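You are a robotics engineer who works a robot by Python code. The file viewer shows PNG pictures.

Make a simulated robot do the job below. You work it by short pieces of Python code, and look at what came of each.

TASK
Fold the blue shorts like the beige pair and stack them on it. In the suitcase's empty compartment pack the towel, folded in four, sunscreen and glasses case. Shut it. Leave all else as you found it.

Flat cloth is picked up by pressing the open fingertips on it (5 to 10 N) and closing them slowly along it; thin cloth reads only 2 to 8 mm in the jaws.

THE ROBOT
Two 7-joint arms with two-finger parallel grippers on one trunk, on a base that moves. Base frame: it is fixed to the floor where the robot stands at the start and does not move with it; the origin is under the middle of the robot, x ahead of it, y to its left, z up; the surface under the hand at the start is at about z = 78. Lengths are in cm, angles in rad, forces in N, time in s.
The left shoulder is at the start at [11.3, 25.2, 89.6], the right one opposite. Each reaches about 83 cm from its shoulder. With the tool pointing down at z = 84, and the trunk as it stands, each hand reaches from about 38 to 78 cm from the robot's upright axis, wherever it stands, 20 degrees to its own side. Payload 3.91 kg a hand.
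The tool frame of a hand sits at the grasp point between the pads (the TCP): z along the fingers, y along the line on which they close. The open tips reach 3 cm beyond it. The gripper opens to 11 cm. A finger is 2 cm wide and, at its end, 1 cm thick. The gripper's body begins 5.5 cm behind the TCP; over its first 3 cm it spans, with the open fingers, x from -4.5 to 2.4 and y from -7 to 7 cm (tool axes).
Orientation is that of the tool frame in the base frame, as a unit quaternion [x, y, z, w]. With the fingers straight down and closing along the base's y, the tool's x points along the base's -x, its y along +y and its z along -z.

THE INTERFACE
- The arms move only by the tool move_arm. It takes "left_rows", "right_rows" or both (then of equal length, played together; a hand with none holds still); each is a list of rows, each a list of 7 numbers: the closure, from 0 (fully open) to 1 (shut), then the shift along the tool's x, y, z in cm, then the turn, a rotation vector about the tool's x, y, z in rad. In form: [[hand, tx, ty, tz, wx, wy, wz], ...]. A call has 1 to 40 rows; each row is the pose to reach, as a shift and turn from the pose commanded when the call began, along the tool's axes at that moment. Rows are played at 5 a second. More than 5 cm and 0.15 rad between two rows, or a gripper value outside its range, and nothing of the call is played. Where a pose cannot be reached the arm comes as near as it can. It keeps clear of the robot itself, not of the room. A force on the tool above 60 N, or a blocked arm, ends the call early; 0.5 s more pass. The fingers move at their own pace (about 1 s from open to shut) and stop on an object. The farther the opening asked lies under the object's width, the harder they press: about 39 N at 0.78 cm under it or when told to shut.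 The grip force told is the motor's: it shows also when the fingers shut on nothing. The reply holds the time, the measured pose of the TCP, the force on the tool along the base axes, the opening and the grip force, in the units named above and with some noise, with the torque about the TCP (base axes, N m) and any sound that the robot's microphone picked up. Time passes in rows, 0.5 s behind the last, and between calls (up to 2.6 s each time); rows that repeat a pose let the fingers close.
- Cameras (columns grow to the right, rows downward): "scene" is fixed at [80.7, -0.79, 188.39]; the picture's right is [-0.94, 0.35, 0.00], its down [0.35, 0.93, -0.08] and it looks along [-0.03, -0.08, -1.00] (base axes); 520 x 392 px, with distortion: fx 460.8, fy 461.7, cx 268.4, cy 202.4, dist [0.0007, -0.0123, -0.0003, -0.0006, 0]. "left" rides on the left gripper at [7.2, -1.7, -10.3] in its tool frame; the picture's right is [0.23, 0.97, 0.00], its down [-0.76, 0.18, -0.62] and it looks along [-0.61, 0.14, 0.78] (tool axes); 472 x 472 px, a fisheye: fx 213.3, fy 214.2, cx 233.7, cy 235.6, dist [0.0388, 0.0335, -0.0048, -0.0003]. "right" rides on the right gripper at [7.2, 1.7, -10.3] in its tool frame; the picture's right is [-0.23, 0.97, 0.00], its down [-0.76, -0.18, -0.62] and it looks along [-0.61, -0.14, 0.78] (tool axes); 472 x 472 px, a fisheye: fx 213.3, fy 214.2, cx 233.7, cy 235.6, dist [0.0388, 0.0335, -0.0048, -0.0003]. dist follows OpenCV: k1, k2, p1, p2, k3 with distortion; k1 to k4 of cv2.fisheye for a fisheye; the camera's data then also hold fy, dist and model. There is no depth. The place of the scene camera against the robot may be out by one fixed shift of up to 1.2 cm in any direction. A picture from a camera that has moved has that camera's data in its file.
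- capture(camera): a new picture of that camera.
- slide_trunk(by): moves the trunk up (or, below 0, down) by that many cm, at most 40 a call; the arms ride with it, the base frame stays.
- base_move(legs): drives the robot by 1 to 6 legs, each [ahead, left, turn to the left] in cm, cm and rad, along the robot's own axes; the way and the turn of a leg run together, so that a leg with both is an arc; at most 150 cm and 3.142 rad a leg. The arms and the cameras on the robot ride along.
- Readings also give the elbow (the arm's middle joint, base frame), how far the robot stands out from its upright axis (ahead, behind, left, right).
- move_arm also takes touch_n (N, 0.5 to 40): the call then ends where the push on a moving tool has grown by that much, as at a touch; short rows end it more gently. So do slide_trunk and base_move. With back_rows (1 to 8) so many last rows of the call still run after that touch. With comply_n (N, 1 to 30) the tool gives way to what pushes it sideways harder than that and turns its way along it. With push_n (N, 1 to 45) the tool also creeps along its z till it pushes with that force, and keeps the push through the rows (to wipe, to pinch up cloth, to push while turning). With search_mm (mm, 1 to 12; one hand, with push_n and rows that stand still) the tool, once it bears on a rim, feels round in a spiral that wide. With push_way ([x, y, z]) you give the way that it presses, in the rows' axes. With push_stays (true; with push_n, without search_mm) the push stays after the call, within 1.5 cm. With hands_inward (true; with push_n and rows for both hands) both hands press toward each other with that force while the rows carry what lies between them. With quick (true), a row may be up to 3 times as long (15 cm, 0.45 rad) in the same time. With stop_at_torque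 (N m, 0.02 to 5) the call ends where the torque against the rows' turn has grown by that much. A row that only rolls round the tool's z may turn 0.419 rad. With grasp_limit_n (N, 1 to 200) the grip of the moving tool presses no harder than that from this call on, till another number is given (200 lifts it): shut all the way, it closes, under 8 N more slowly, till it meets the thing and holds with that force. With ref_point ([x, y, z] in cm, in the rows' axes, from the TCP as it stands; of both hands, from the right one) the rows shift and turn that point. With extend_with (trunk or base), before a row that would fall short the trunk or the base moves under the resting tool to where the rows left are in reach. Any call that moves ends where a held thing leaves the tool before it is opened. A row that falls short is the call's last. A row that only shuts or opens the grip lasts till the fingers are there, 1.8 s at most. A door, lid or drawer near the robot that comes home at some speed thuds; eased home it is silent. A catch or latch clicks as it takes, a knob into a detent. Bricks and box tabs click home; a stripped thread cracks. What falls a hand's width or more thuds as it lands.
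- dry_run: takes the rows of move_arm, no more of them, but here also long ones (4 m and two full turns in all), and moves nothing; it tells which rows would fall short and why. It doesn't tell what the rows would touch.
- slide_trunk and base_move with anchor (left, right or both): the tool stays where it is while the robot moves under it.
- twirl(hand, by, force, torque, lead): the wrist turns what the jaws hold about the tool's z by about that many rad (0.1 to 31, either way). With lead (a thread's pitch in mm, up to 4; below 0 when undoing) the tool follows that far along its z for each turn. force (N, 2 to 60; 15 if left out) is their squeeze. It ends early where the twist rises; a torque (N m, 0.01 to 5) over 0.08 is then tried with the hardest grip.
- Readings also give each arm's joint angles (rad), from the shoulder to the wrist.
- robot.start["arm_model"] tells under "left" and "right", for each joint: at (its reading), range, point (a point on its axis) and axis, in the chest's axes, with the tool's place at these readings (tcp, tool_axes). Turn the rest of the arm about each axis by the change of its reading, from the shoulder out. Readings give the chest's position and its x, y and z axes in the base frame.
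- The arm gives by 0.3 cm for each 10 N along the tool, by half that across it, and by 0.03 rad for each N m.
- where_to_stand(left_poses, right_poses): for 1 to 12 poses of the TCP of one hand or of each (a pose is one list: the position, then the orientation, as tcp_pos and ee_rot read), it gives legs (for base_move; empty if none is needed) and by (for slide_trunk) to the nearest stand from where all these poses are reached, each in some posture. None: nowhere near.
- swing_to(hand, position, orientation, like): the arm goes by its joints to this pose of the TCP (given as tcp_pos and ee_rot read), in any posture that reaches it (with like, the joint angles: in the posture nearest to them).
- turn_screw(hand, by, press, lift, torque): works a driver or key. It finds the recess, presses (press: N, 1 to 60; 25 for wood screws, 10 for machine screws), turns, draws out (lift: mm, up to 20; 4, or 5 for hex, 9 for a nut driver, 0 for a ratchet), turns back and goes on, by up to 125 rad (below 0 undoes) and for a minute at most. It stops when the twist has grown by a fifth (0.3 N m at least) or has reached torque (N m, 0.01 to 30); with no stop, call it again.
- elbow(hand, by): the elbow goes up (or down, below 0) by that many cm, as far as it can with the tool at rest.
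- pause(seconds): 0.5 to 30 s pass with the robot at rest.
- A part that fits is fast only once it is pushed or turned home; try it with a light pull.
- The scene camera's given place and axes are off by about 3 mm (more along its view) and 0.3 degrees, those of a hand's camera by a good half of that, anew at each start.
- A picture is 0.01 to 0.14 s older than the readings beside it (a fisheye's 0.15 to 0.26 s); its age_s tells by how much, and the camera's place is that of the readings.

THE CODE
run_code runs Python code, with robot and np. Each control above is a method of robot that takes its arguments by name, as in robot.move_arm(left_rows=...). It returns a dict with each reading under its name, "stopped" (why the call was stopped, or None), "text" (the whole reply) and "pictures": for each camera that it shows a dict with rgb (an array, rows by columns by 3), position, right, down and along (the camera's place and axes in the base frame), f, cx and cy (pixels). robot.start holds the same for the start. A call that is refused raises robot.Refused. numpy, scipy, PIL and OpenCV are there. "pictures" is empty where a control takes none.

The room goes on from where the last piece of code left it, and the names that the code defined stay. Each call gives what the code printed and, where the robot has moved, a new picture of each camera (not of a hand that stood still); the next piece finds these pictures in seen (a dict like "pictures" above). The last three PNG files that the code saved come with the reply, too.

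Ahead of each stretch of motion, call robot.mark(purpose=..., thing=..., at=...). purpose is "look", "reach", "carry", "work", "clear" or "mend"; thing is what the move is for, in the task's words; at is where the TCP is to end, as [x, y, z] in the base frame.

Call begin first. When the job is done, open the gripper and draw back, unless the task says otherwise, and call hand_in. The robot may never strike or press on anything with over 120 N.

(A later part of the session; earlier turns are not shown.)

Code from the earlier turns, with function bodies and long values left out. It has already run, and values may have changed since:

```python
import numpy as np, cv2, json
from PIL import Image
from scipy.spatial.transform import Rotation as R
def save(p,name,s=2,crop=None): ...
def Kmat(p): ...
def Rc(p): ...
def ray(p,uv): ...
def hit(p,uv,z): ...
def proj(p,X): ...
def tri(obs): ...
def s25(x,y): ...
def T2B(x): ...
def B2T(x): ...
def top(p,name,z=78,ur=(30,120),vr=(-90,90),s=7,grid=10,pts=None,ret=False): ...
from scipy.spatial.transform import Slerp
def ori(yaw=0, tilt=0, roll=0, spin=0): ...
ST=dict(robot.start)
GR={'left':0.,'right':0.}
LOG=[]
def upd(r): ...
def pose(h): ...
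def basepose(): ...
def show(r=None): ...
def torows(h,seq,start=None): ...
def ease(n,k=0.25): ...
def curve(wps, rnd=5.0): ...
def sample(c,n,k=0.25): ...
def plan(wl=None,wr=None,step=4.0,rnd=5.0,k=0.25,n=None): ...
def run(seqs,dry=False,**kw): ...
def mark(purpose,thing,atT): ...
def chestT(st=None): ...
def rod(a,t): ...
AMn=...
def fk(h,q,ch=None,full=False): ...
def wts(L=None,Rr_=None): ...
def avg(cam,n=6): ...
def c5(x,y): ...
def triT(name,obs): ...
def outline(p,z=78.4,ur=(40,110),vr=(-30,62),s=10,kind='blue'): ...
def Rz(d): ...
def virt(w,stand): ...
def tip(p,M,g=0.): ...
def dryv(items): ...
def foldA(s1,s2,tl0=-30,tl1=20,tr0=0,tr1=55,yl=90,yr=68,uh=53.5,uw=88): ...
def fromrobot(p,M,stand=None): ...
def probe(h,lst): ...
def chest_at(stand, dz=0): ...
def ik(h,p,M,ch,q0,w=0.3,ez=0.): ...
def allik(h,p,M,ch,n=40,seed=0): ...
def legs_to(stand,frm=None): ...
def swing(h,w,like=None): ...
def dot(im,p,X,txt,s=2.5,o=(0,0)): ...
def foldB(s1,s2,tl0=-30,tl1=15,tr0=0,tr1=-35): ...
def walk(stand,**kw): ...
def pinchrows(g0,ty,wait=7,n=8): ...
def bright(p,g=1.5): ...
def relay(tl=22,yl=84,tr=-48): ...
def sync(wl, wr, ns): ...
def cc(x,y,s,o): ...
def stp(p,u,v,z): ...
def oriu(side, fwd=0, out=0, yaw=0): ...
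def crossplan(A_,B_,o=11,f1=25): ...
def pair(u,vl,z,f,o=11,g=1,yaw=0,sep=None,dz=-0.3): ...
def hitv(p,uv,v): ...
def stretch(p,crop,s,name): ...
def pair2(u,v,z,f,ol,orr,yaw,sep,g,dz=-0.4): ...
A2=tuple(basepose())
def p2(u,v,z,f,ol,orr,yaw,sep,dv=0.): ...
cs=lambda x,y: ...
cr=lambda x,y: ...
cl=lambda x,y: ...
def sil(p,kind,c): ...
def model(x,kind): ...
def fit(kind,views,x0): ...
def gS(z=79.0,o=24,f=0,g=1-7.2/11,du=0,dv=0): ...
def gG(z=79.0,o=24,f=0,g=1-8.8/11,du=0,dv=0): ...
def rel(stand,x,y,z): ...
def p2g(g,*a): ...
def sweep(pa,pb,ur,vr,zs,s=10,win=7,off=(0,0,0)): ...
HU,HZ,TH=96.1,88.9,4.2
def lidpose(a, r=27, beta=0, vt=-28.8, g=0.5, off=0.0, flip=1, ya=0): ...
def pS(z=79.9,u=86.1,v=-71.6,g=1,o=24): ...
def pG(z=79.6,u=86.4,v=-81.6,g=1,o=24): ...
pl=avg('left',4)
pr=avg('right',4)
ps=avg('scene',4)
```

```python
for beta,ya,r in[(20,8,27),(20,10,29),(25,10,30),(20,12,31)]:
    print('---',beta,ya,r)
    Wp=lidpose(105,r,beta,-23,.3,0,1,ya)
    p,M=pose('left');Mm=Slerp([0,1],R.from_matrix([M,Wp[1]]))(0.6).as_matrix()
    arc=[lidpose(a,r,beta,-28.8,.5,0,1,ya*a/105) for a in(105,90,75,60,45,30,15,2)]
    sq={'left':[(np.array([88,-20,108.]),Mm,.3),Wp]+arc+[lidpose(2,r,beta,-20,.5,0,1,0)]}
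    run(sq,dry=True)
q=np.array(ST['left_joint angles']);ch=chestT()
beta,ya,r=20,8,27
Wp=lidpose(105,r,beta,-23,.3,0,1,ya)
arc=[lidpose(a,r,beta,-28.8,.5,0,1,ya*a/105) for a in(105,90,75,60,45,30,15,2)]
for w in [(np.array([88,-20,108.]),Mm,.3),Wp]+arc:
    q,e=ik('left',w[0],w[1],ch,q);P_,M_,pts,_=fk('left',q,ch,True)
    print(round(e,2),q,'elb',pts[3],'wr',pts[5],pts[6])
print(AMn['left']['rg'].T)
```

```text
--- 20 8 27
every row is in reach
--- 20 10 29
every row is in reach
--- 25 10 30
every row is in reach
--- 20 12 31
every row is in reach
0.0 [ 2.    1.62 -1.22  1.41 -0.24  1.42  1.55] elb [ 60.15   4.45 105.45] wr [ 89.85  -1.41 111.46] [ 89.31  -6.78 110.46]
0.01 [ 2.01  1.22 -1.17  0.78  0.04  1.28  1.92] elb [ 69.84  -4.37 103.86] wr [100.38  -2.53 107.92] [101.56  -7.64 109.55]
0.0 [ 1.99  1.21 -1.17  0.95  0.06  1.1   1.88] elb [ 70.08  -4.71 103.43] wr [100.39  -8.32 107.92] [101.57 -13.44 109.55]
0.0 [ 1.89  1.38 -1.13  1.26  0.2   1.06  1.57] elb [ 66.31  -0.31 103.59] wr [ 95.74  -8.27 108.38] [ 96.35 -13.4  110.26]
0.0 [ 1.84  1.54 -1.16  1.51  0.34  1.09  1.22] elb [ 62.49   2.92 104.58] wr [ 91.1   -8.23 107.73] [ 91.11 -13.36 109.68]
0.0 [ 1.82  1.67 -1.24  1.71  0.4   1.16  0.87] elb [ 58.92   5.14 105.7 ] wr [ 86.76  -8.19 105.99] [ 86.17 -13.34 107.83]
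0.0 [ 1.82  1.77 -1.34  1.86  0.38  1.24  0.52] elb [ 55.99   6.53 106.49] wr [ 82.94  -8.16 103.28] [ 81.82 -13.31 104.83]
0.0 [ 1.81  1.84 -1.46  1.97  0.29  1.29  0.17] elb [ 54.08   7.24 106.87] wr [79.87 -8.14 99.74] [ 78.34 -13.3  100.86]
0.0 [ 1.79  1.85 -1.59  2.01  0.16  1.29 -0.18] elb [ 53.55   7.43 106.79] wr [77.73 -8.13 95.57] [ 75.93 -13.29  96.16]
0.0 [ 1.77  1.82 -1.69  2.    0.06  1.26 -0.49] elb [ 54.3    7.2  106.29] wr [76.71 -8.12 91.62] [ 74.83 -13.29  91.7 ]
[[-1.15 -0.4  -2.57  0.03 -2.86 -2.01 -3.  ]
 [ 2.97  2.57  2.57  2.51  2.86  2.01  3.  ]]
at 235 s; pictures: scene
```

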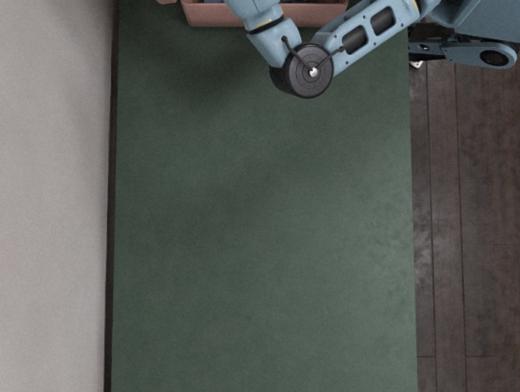

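```python
beta,ya,r0=20,10,30
Wp=lidpose(105,r0,beta,-22.0,.25,0,1,ya)
p,M=pose('left');Mm=Slerp([0,1],R.from_matrix([M,Wp[1]]))(0.6).as_matrix()
wl=[(np.array([89,-20.5,111.]),Mm,.28),Wp]
for tp,Mr in[((47,-92,97),ori(170,-25)),((48,-95,97),ori(185,-30)),((47,-88,97),ori(150,-20)),((47,-92,97),ori(190,-35))]:
    wr=[tip(tp,Mr,0.3)]
    sq=plan(wl,wr,step=4.2);print(tp,len(sq['left']),Mr[:,2],Mr[:,0]);run(sq,dry=True)
    q=np.array(ST['right_joint angles'])
    for w in sq['right'][::3]+[sq['right'][-1]]: q,e=ik('right',w[0],w[1],ch,q)
    print(q,fk('right',q,ch,True)[2][3])
for w in sq['left']:
    t=w[0]+3*w[1][:,2];hw=(1-w[2])*5.5+1
    print(t+hw*w[1][:,1],t-hw*w[1][:,1],'cam',w[0]+10*w[1][:,0]-8*w[1][:,2])
```

```text
(47, -92, 97) 20 [ 0.42 -0.07 -0.91] [ 0.89 -0.16  0.42]
every row is in reach
[ 2.6   1.4  -1.6   2.3  -1.48  1.46  0.6 ] [   9.94 -100.37  108.32]
(48, -95, 97) 20 [ 0.5   0.04 -0.87] [0.86 0.08 0.5 ]
every row is in reach
[ 2.55  1.47 -1.6   2.18 -1.4   1.33  0.14] [  7.81 -99.85 106.94]
(47, -88, 97) 20 [ 0.3  -0.17 -0.94] [ 0.81 -0.47  0.34]
every row is in reach
[ 2.64  1.21 -1.61  2.36 -1.47  1.61  1.17] [  15.31 -100.9   111.27]
(47, -92, 97) 20 [ 0.56  0.1  -0.82] [0.81 0.14 0.57]
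every row is in reach
[ 2.55  1.55 -1.6   2.29 -1.37  1.24  0.09] [  5.47 -99.01 105.93]
[ 83.94 -39.47 104.95] [ 80.07 -31.98 101.23] cam [ 92.09 -27.16 109.86]
[ 84.34 -38.85 105.31] [ 80.17 -31.55 101.47] cam [ 92.36 -26.2  109.54]
[ 84.94 -37.93 105.83] [ 80.32 -30.92 101.84] cam [ 92.7  -24.81 109.05]
[ 85.72 -36.71 106.5 ] [ 80.53 -30.12 102.35] cam [ 93.06 -23.1  108.4 ]
[ 86.7  -35.19 107.29] [ 80.82 -29.16 103.04] cam [ 93.38 -21.1  107.58]
[ 87.71 -33.6  108.06] [ 81.15 -28.19 103.82] cam [ 93.58 -19.2  106.74]
[ 88.71 -32.01 108.79] [ 81.52 -27.24 104.64] cam [ 93.64 -17.48 105.93]
[ 89.73 -30.36 109.5 ] [ 81.94 -26.26 105.55] cam [ 93.6  -15.86 105.14]
[ 90.76 -28.68 110.16] [ 82.41 -25.27 106.51] cam [ 93.44 -14.38 104.41]
[ 91.76 -27.01 110.77] [ 82.93 -24.29 107.51] cam [ 93.2  -13.08 103.77]
[ 92.93 -25.39 111.37] [ 83.67 -23.36 108.61] cam [ 93.02 -12.01 103.23]
[ 94.71 -24.24 112.02] [ 85.12 -22.89 109.82] cam [ 93.45 -11.55 102.91]
[ 97.22 -23.56 112.75] [ 87.38 -22.86 111.22] cam [ 94.55 -11.72 102.83]
[ 99.98 -23.07 113.49] [ 89.97 -22.98 112.68] cam [ 95.89 -12.2  102.93]
[102.66 -22.58 114.16] [ 92.58 -23.05 114.13] cam [ 97.19 -12.79 103.18]
[105.31 -22.1  114.8 ] [ 95.24 -23.06 115.59] cam [ 98.5  -13.48 103.58]
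[107.5  -21.7  115.31] [ 97.51 -23.02 116.81] cam [ 99.6  -14.12 104.03]
[109.09 -21.41 115.66] [ 99.2  -22.97 117.7 ] cam [100.43 -14.62 104.44]
[110.19 -21.21 115.9 ] [100.39 -22.92 118.32] cam [101.02 -14.99 104.75]
[110.77 -21.11 116.03] [101.02 -22.89 118.64] cam [101.33 -15.19 104.93]
at 235 s; pictures: scene
```

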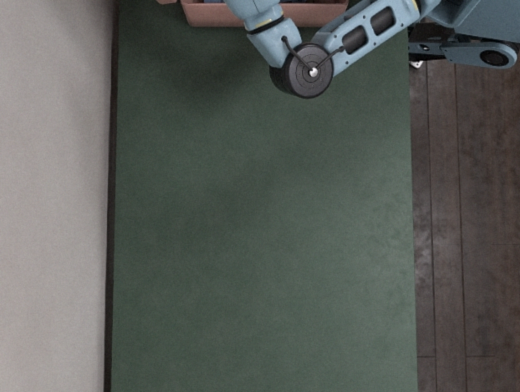

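```python
b=bright(pr,0.55);im=(b['rgb'] if isinstance(b,dict) else b).copy()
im=cv2.resize(im,None,fx=2,fy=2,interpolation=cv2.INTER_CUBIC)
for X in[(15,-101,111),(15,-101,80),(15,-101,40),(15,-101,0),(47,-88,97),(30,-110,0),(0,-110,0)]:
    uv=proj(pr,T2B(np.array(X,float)))[0];print(X,uv)
    if abs(uv).max()<1000: cv2.circle(im,(int(uv[0]*2),int(uv[1]*2)),5,(255,0,255),-1)
Image.fromarray(im).save('r.png')
```

```text
(15, -101, 111) [2332.54 -146.19]
(15, -101, 80) [518.56 104.36]
(15, -101, 40) [398.53 103.77]
(15, -101, 0) [347.59 108.32]
(47, -88, 97) [494.95 185.24]
(30, -110, 0) [319.72  87.32]
(0, -110, 0) [374.47  94.18]
at 235 s; pictures: r.png
```

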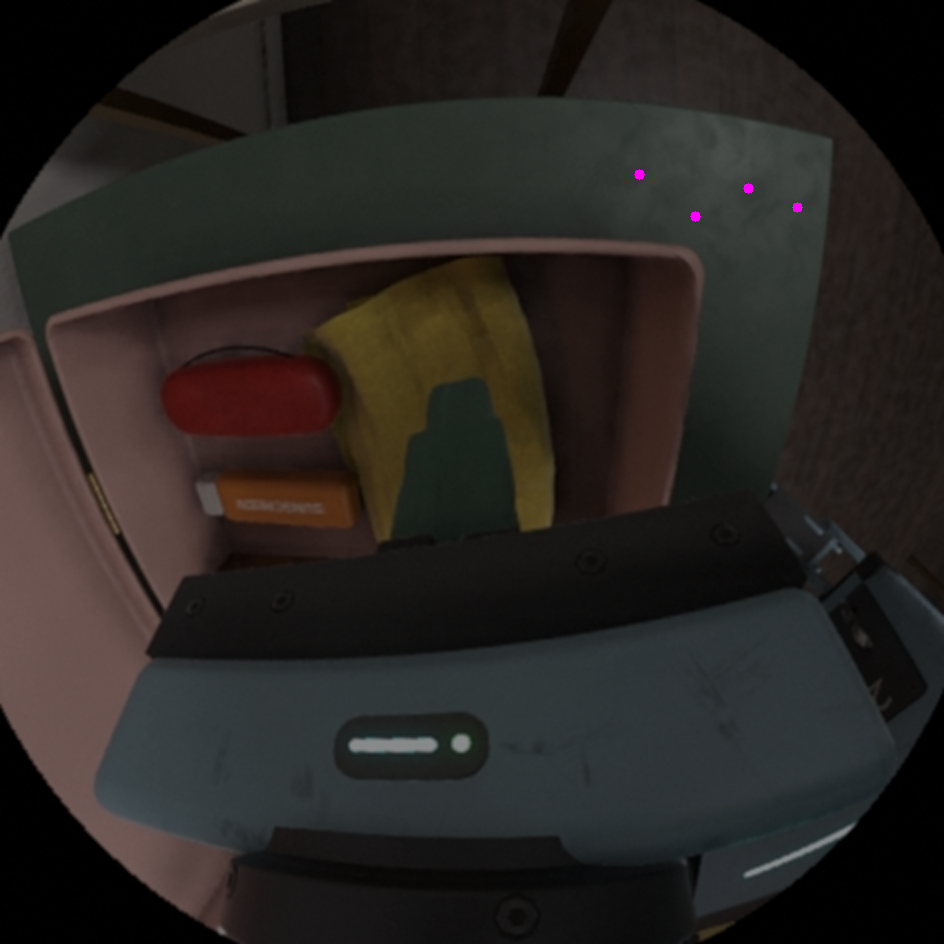

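```python
Wp=lidpose(105,r0,beta,-22.0,.3,0,1,ya)
wl=[(np.array([89,-20.5,111.]),Mm,.32),Wp]
wr=[tip((47,-88,98),ori(155,-20),0.3)]
sq=plan(wl,wr,step=4.2)
d=run(sq,dry=True)
if 'every row' in d['text']:
    mark('reach','suitcase lid',Wp[0])
    r=run(sq);show(r)
    pl=avg('left',4);pr=avg('right',4);save(pl,'l.png',2);save(pr,'r.png',2)
```

```text
every row is in reach
stopped: None clock 239.0
left T [105.19 -19.32 116.45] z [ 0.24 -0.93  0.29] y [ 0.95  0.17 -0.26] F [-0.15 -0.16  1.3 ] w 7.61 g 0.0 q [ 1.99  1.16 -0.92  0.69 -0.21  1.3   2.05] elb [ 70.8   -5.78 104.09]
right T [ 46.03 -87.53 100.82] z [ 0.31 -0.15 -0.94] y [-0.43 -0.9  -0.  ] F [ 0.05  0.44 -0.1 ] w 7.63 g 0.1 q [ 2.65  1.23 -1.59  2.34 -1.44  1.6   1.06] elb [  14.8  -100.81  111.39]
base [ 23.83 -42.26 -28.75] chest [ 29.28 -45.42 105.83] trunk [-30.9, 20.6] out [66.0, 31.0, 78.0, 62.0]
  > left joints allow a turn about the tool's z of: [5.236, -1.047]
  > right joints allow a turn about the tool's z of: [1.92, -4.014]
at 239 s; pictures: scene, right, left, l.png, r.png
```

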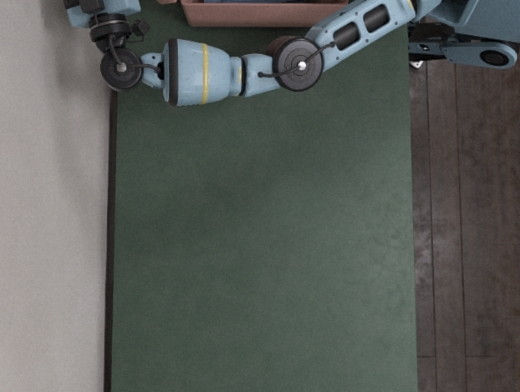

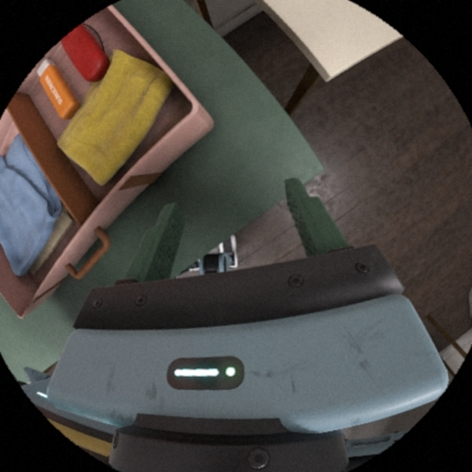

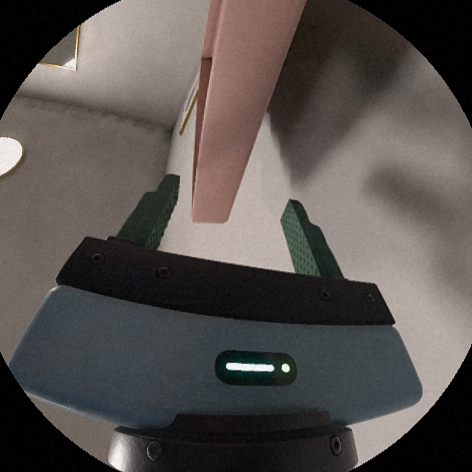

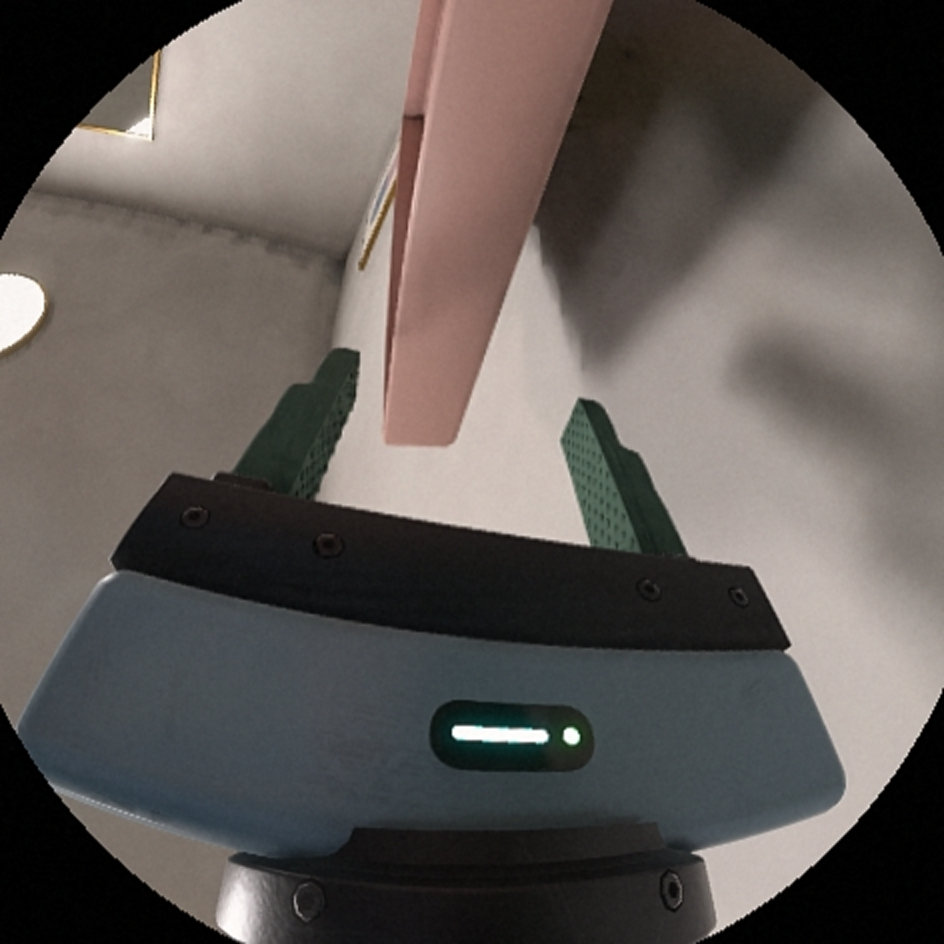

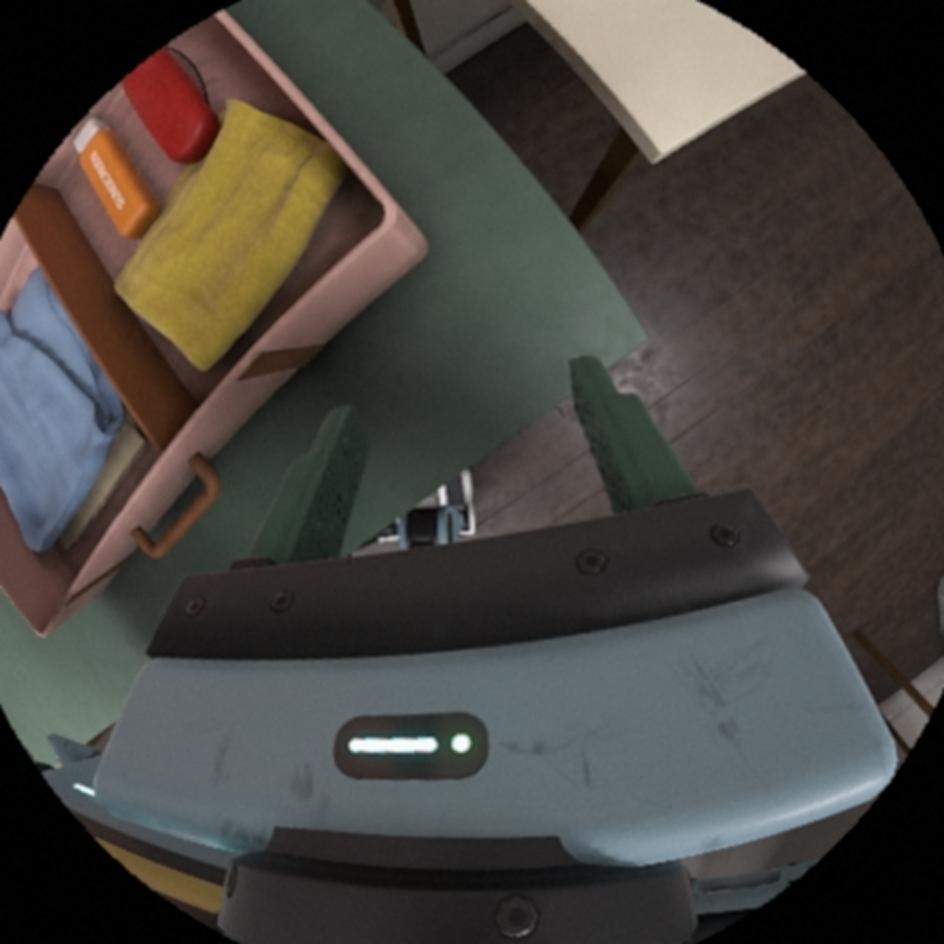

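```python
def lidc(X,a=105):
    ar=np.radians(a);er=np.array([-np.cos(ar),0,np.sin(ar)]);n=np.array([np.sin(ar),0,np.cos(ar)]);d=np.array(X)-[HU,0,HZ]
    return np.stack([d@er,d@n],-1)
rim=np.array([(441,10),(428,110),(412,230),(398,340),(388,440)])/2-.25
back=np.array([(607,10),(570,120),(535,220),(490,350),(456,442)])/2-.25
for v in(-26.0,-26.5):
    print(v);print(lidc(hitv(pl,rim,v)).T);print(lidc(hitv(pl,back,v)).T)
print(lidc(B2T(pl['position'])),B2T(pl['position']))
pr=avg('right',10)
save(pr,'r.png',4,(0,0,240,330))
top(pr,'t.png',z=82,ur=(52,100),vr=(-95,-22),s=13,grid=10)
```

```text
-26.0
[[18.98 21.71 25.72 30.84 38.22]
 [-0.58 -0.44 -0.34 -0.29 -0.22]]
[[17.83 21.08 24.62 30.94 38.12]
 [ 3.56  3.65  3.68  3.73  3.62]]
-26.5
[[19.   21.82 25.99 31.29 38.95]
 [-0.56 -0.41 -0.3  -0.26 -0.19]]
[[17.8  21.18 24.85 31.39 38.84]
 [ 3.74  3.83  3.86  3.91  3.79]]
[18.59 -1.2 ] [ 99.75 -12.44 107.17]
at 239 s; pictures: r.png, t.png
```

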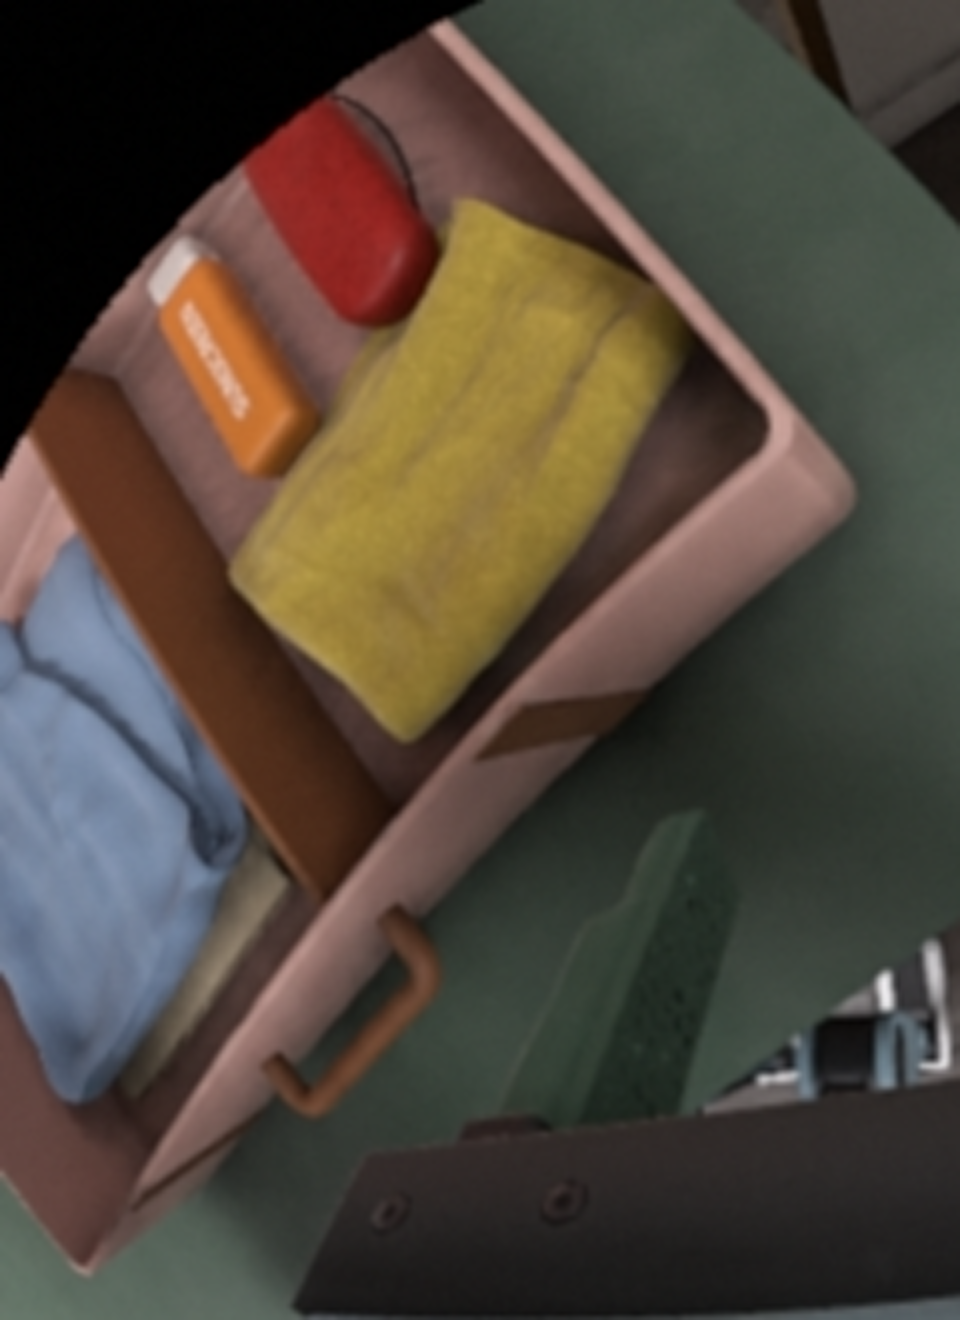

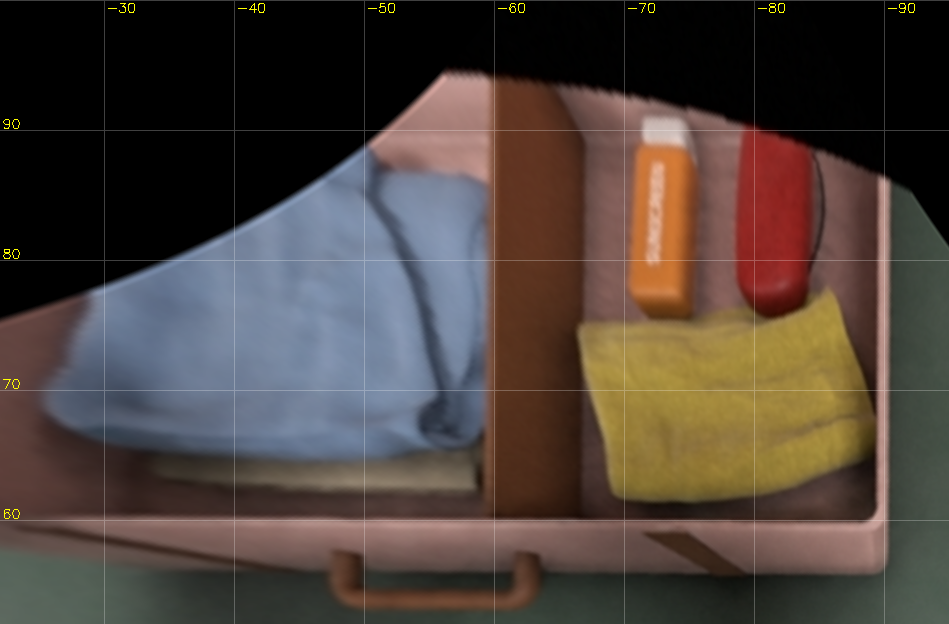

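```python
def LP(a,vt=-29.3,g=0.52,r=None,doff=0.):
    y_=ya*np.clip((a-10)/95,0,1)
    return lidpose(a,r or r0,beta,vt,g,-0.35+0.035*y_+doff,1,y_)
Win=LP(105,g=.42)
s1=plan([Win],None,n=5,k=.4)['left']
e=ease(8,.4)
s2=[LP(105,g=.52)]+[LP(105-23*t) for t in e]
sq={'left':s1+s2}
d=run(sq,dry=True)
if 'every row' in d['text']:
    mark('work','suitcase lid',s2[-1][0])
    r=run(sq);show(r)
    pl=avg('left',3);save(pl,'l.png',2)
```

```text
every row is in reach
stopped: None clock 242.9
left T [ 93.68 -26.53 117.88] z [ 0.08 -0.93  0.36] y [0.98 0.13 0.14] F [ 1.78 -0.2   1.5 ] w 5.33 g 0.4 q [ 1.67  1.46 -0.83  1.44  0.19  0.98  1.49] elb [ 64.1    1.64 103.71]
right T [ 46.06 -87.51 100.83] z [ 0.31 -0.15 -0.94] y [-0.43 -0.9  -0.  ] F [-0.04  0.41  0.  ] w 7.63 g 0.1 q [ 2.65  1.23 -1.59  2.34 -1.44  1.6   1.06] elb [  14.79 -100.84  111.29]
base [ 23.84 -42.25 -28.75] chest [ 29.3 -45.4 105.7] trunk [-30.9, 20.6] out [58.0, 31.0, 69.0, 62.0]
  > left joints allow a turn about the tool's z of: [5.236, -1.571]
at 243 s; pictures: scene, left, l.png
```

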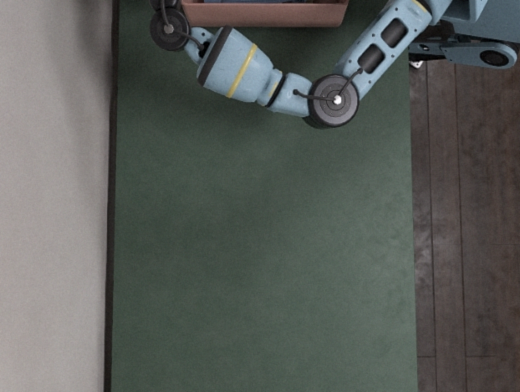

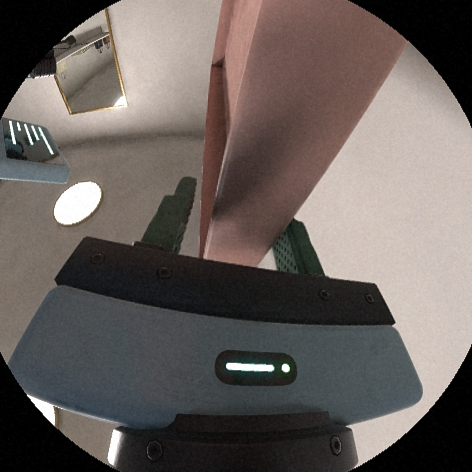

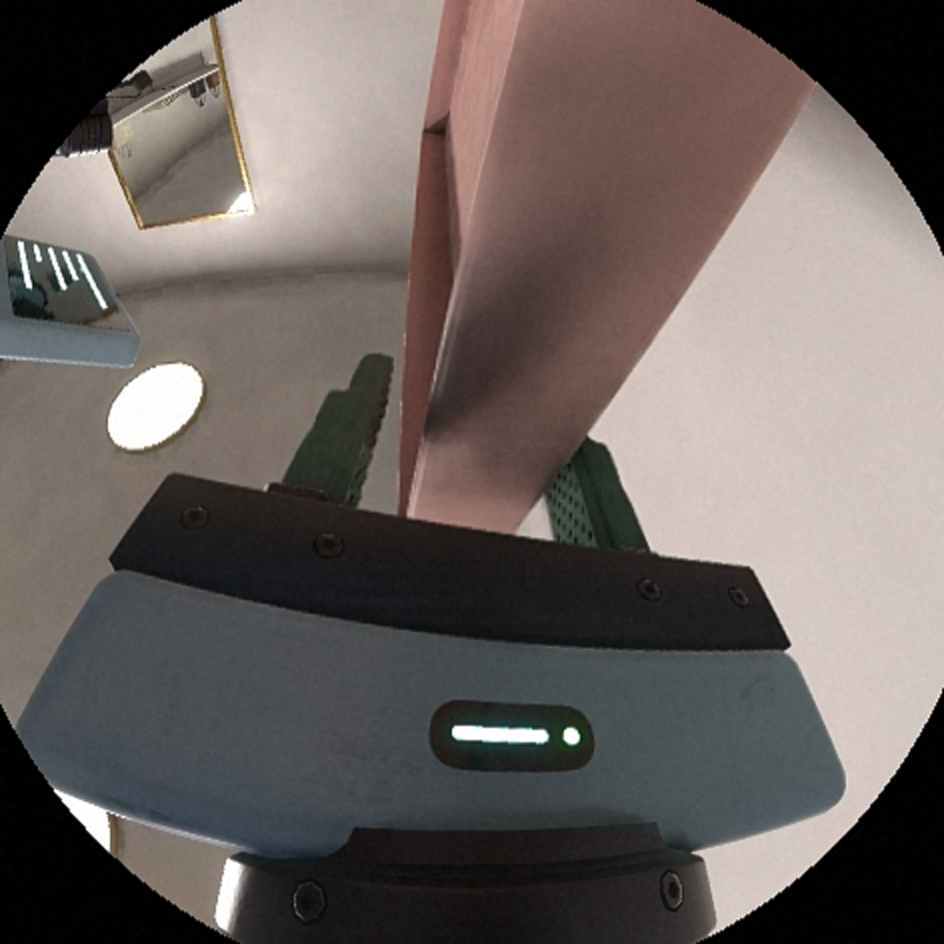

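```python
e=ease(17,.35)
s2=[LP(82-74*t,vt=-29.3+0.9*t**2) for t in e]
sq={'left':s2}
d=run(sq,dry=True)
if 'every row' in d['text']:
    mark('work','suitcase lid',s2[-1][0])
    r=run(sq);show(r)
    pl=avg('left',4);save(pl,'l.png',2);pr=avg('right',4);save(pr,'r.png',2)
```

```text
every row is in reach
stopped: None clock 246.9
left T [ 67.59 -25.72  94.57] z [-0.34 -0.94  0.05] y [0.14 0.   0.99] F [ 0.09 -1.67 -2.9 ] w 5.35 g 1.5 q [ 1.55  1.92 -1.51  2.11  0.15  1.26 -0.45] elb [ 52.47   7.46 109.49]
right T [ 46.04 -87.54 100.83] z [ 0.31 -0.15 -0.94] y [-0.43 -0.9  -0.  ] F [-0.14  0.38  0.2 ] w 7.63 g 0.2 q [ 2.65  1.23 -1.59  2.34 -1.44  1.6   1.06] elb [  14.79 -100.83  111.4 ]
base [ 23.83 -42.26 -28.75] chest [ 29.28 -45.44 105.72] trunk [-30.9, 20.6] out [47.0, 31.0, 63.0, 62.0]
  > left joints allow a turn about the tool's z of: [3.316, -4.363]
at 247 s; pictures: scene, left, l.png, r.png
```

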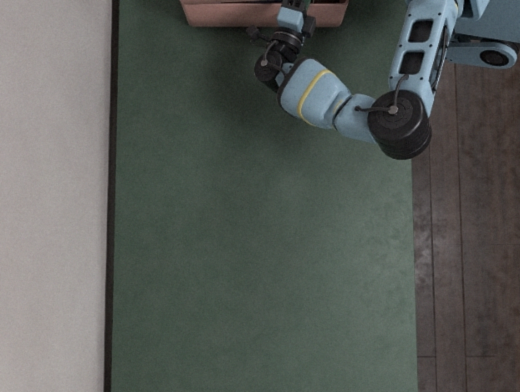

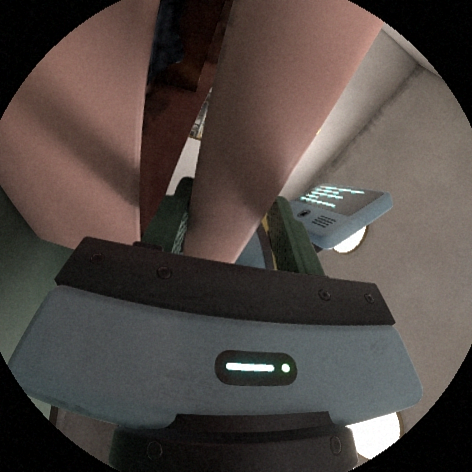

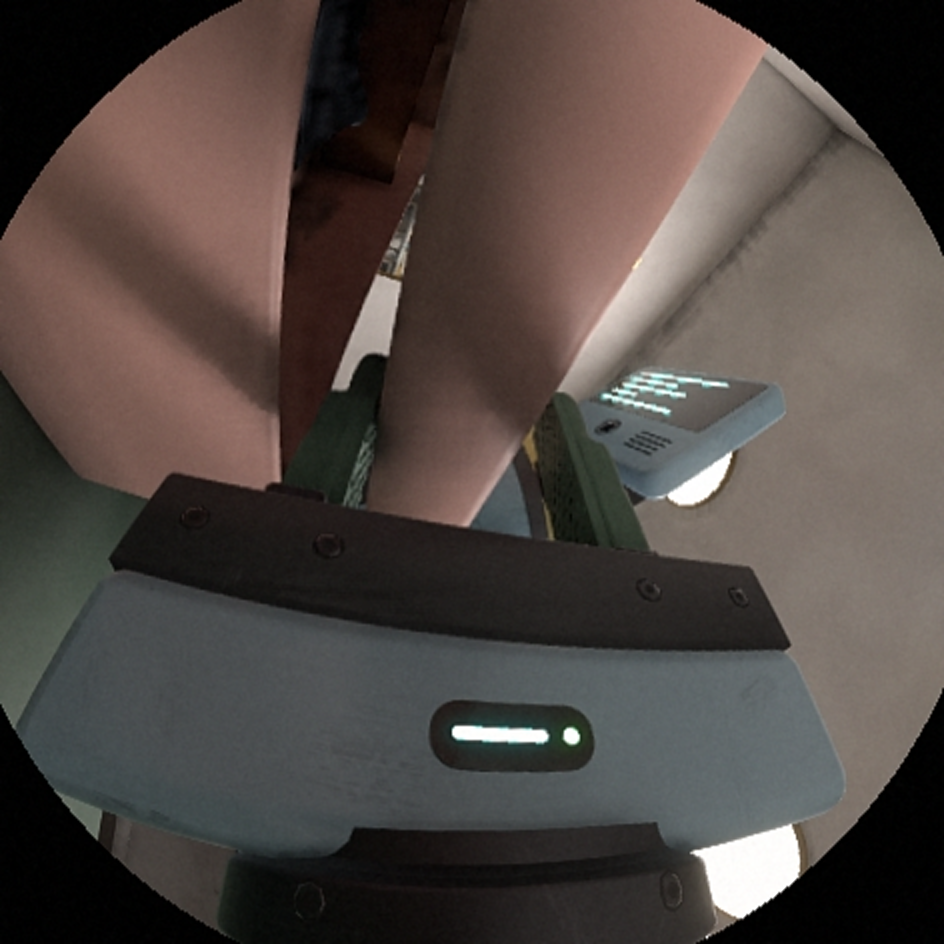

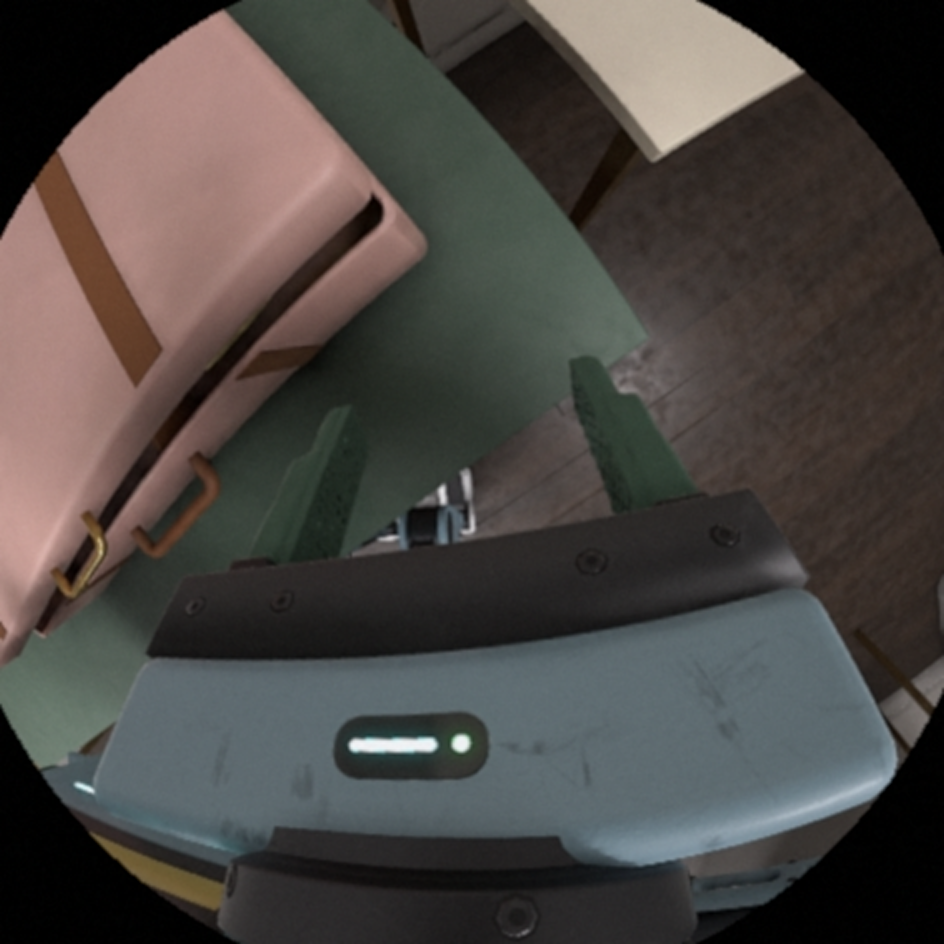

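```python
rimo=np.array([(308,20),(290,130),(277,250),(273,350),(273,460)])/2-.25
rimi=np.array([(318,20),(299,130),(286,250),(280,350),(281,460)])/2-.25
lip=np.array([(465,20),(433,130),(408,250),(390,350),(374,470)])/2-.25
for v in(-26.0,-26.4):
    print(v,hitv(pl,rimo,v)[:,[0,2]].T,hitv(pl,rimi,v-.6)[:,[0,2]].T,hitv(pl,lip,v)[:,[0,2]].T,sep='\n')
p,M=pose('left');print(p+3*M[:,2]-M[:,1]*5.35/2,B2T(pl['position']))
# finger silhouette
for name,uv in[('tip in',(388,357)),('tip out',(360,358)),('step a',(349,390)),('step b',(330,393))]:
    d=B2T(ray(pl,np.array([uv])/2-.25))[0];o=B2T(pl['position']);ot=M.T@(o-p);dt=M.T@d;print(name,ot+dt*(1.0-ot[0])/dt[0])
```

```text
-26.0
[[76.66 74.85 72.31 69.29 63.58]
 [88.65 88.62 88.56 88.53 88.38]]
[[76.62 74.66 71.94 68.7  62.63]
 [88.59 88.57 88.55 88.51 88.48]]
[[77.28 75.51 73.14 70.38 64.7 ]
 [90.88 90.97 91.2  91.47 92.06]]
-26.4
[[76.61 74.7  72.03 68.85 62.84]
 [88.5  88.47 88.41 88.37 88.22]]
[[76.57 74.52 71.66 68.26 61.89]
 [88.46 88.43 88.41 88.36 88.33]]
[[77.26 75.4  72.9  70.   64.02]
 [90.85 90.95 91.19 91.47 92.1 ]]
[ 66.21 -28.54  92.07] [ 77.64 -18.45  91.4 ]
tip in [ 1.   -3.13  3.31]
tip out [ 1.   -4.03  2.83]
step a [ 1.   -3.86  0.57]
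step b [ 1.   -4.34  0.21]
at 247 s; pictures: none, as the robot has not moved
```

```python
sA=[LP(a,vt=v) for a,v in[(7.2,-28.35),(5.9,-28.1),(4.7,-27.8),(4.0,-27.5),(3.7,-27.2),(3.6,-26.9),(3.6,-26.6),(3.6,-26.3),(3.6,-26.0),(3.6,-25.6),(3.6,-25.0)]]
sB=[LP(3.6,vt=v,g=g) for v,g in[(-23.8,.5),(-22.2,.42),(-20.8,.33),(-20.2,.3)]]
sq={'left':sA+sB}
w=sA[5];print(w[0]+3*w[1][:,2]-w[1][:,1]*5.35/2)
d=run(sq,dry=True)
if 'every row' in d['text']:
    mark('work','suitcase lid',sB[-1][0])
    r=run(sq);show(r)
    pl=avg('left',4);save(pl,'l.png',2);pr=avg('right',6);save(pr,'r.png',4,(0,0,240,340))
```

```text
[ 66.1  -26.9   89.86]
every row is in reach
stopped: None clock 250.1
left T [ 67.09 -18.4   94.22] z [-0.35 -0.93  0.05] y [0.04 0.04 1.  ] F [  1.36 -18.37  47.4 ] w 7.13 g 0.0 q [ 1.53  1.99 -1.58  1.95  0.13  1.53 -0.61] elb [ 50.35   7.75 111.  ]
right T [ 45.82 -87.8  100.71] z [ 0.31 -0.14 -0.94] y [-0.43 -0.9  -0.01] F [-0.16  0.15 -0.2 ] w 7.63 g 0.1 q [ 2.65  1.23 -1.59  2.34 -1.44  1.6   1.06] elb [  14.82 -100.84  111.3 ]
base [ 23.83 -42.26 -28.75] chest [ 29.07 -45.69 105.75] trunk [-30.9, 20.6] out [47.0, 32.0, 66.0, 62.0]
  > left joints allow a turn about the tool's z of: [3.142, -4.538]
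at 250 s; pictures: scene, right, left, l.png, r.png
```

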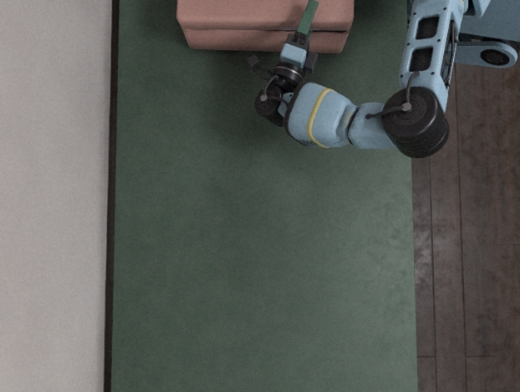

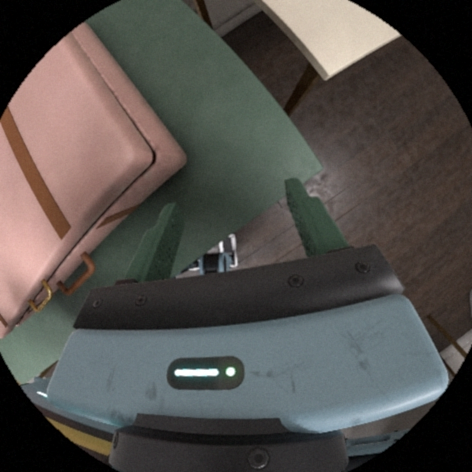

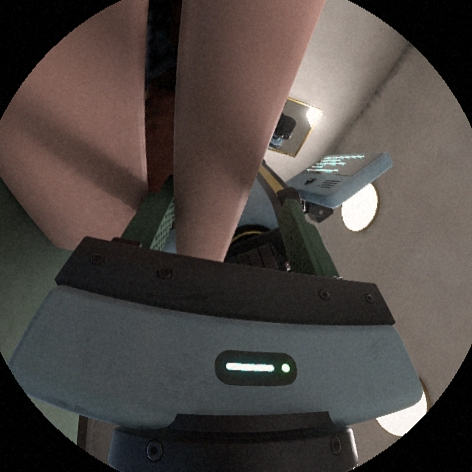

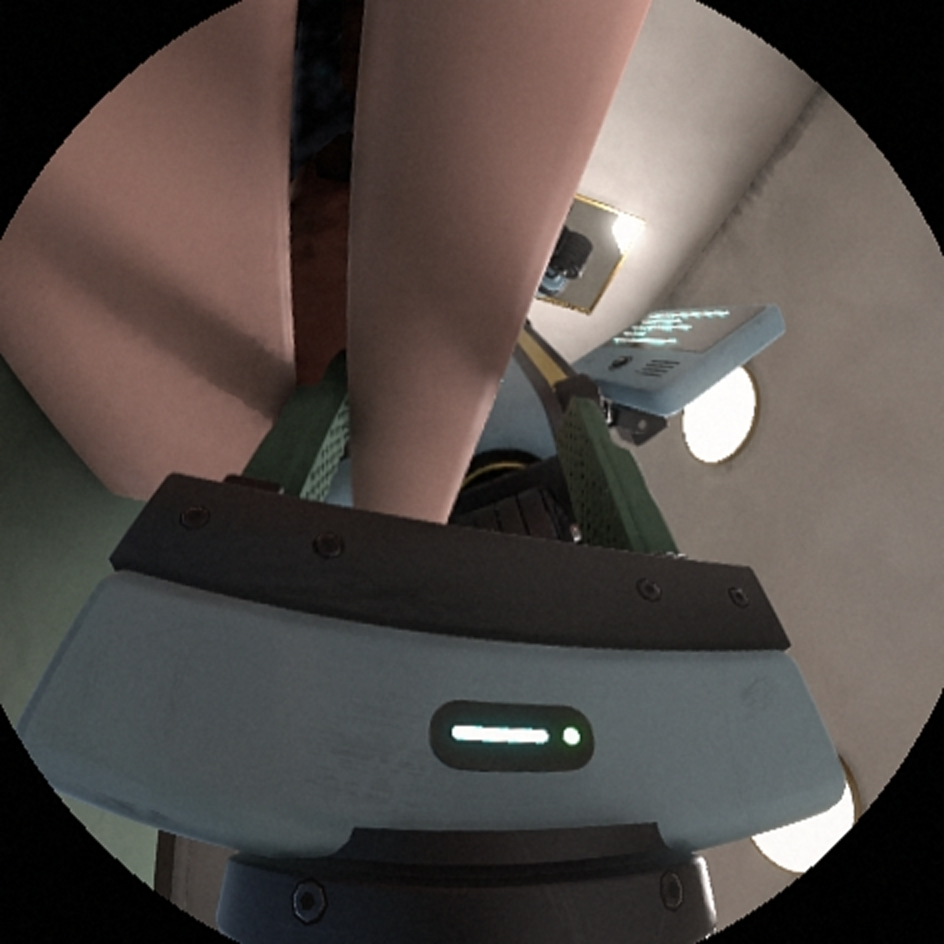

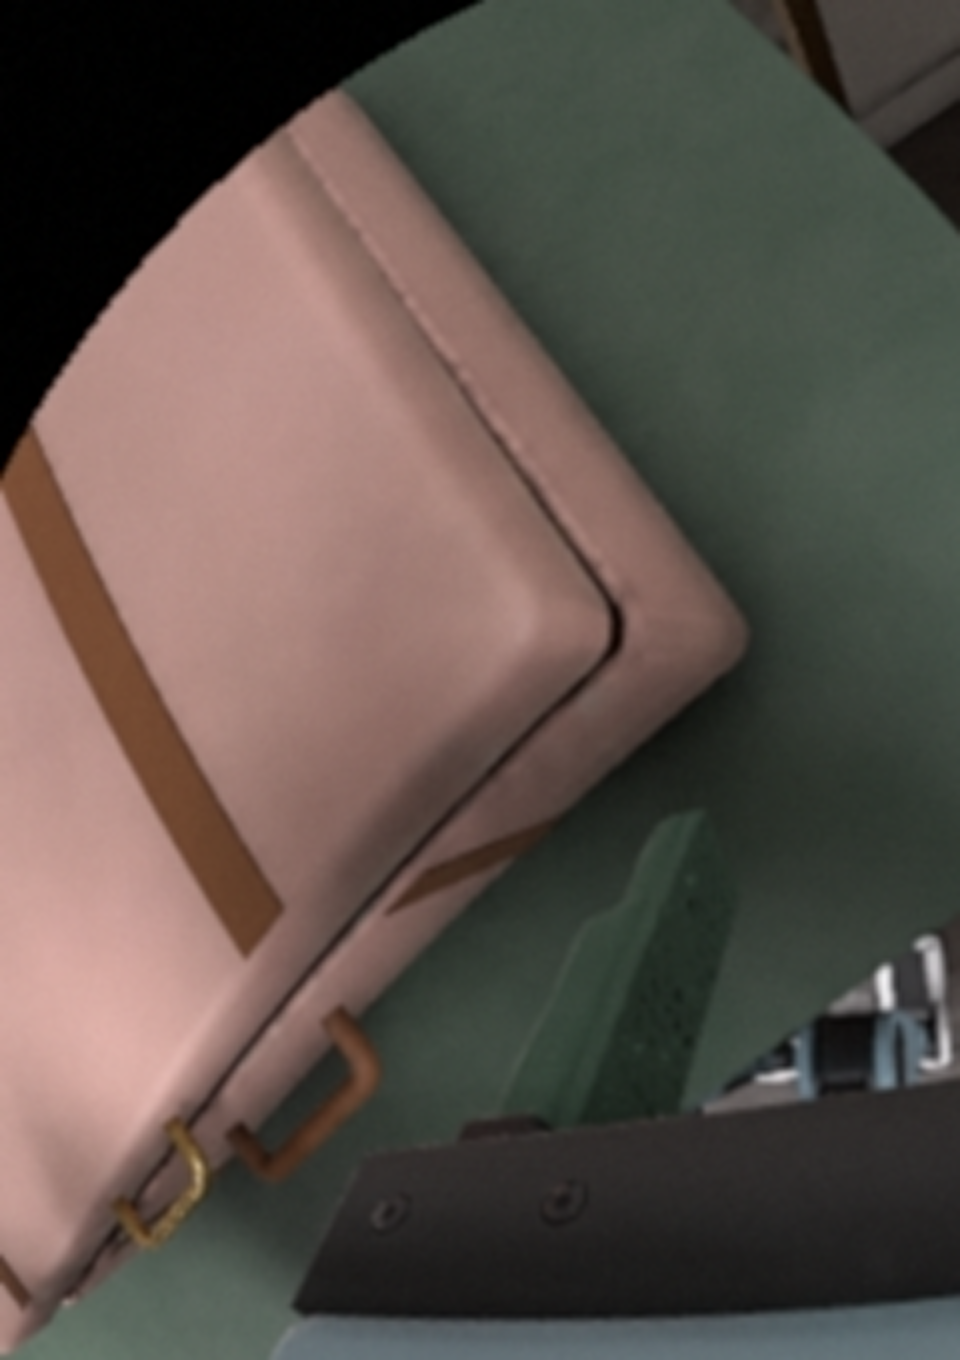

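```python
ps2=avg('scene',6)
a=ps['rgb'][0:80,150:390];b=ps2['rgb'][0:80,150:390]
save(np.vstack([a,b]),'s.png',4)
pr_prev=LOG[-3]['pictures']['right']
print(B2T(hit(pr_prev,np.array([[857/4-.375,495/4-.375]]),78.5)),B2T(hit(pr,np.array([[750/4-.375,635/4-.375]]),78.5)))
A1,U,V=top(pr_prev,'x',z=78.3,ur=(48,98),vr=(-98,-40),s=9,ret=True);A2,_,_=top(pr,'x',z=78.3,ur=(48,98),vr=(-98,-40),s=9,ret=True)
Image.fromarray(np.hstack([A1,A2])).save('t.png')
print(r['text'])
for v in(-19.5,-20,-20.5):
    print(v,hitv(pl,np.array([(294,20),(289,130),(287,250),(290,330)])/2-.25,v)[:,[0,2]].T,hitv(pl,np.array([(364,20),(354,130),(349,250),(348,350),(351,470)])/2-.25,v)[:,[0,2]].T,sep='\n')
```

```text
Traceback (most recent call last):
  File "code98", line 5, in <module>
    pr_prev=LOG[-3]['pictures']['right']
            ~~~~~~~~~~~~~~~~~~~^^^^^^^^^
KeyError: 'right'
at 250 s; pictures: s.png
```

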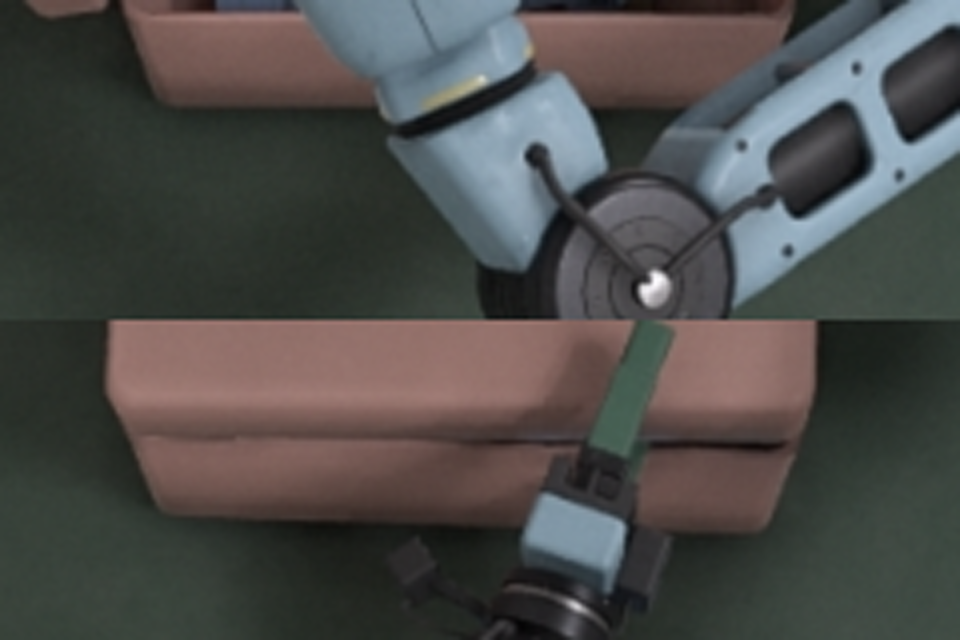

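```python
pr_prev=[l for l in LOG[:-1] if 'right' in l.get('pictures',{})][-1]['pictures']['right']
print(B2T(hit(pr_prev,np.array([[857/4-.375,495/4-.375]]),78.5)),B2T(hit(pr,np.array([[750/4-.375,635/4-.375]]),78.5)))
A1,U,V=top(pr_prev,'x',z=78.3,ur=(48,98),vr=(-98,-40),s=9,ret=True);A2,_,_=top(pr,'x',z=78.3,ur=(48,98),vr=(-98,-40),s=9,ret=True)
Image.fromarray(np.hstack([A1,A2])).save('t.png')
def edge(p,cols,y0,y1):
    im=p['rgb'].astype(float);f=im[...,0]-im[...,1];out=[]
    for c in cols:
        s=f[y0:y1,c-1:c+2].mean(1);th=(s[0]+s[-1])/2;i=np.where(s<th)[0][0]
        out.append((c,y0+i-1+(s[i-1]-th)/(s[i-1]-s[i])))
    return B2T(hit(p,np.array(out),78.3))[:,:2]
ps0=LOG[-4]['pictures']['scene']
print(edge(ps0,[198,220,240,330,338],20,34).T);print(edge(ps2,[198,220,240,330,338],43,60).T)
for v in(-19.5,-20,-20.5):
    print(v,hitv(pl,np.array([(294,20),(289,130),(287,250),(290,330)])/2-.25,v)[:,[0,2]].T,hitv(pl,np.array([(364,20),(354,130),(349,250),(348,350),(351,470)])/2-.25,v)[:,[0,2]].T,sep='\n')
print(r['text'])
```

```text
Traceback (most recent call last):
  File "code99", line 2, in <module>
    pr_prev=[l for l in LOG[:-1] if 'right' in l.get('pictures',{})][-1]['pictures']['right']
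            ~~~~~~~~~~~~~~~~~~~~~~~~~~~~~~~~~~~~~~~~~~~~~~~~~~~~~~~~^^^^
IndexError: list index out of range
at 250 s; pictures: none, as the robot has not moved
```

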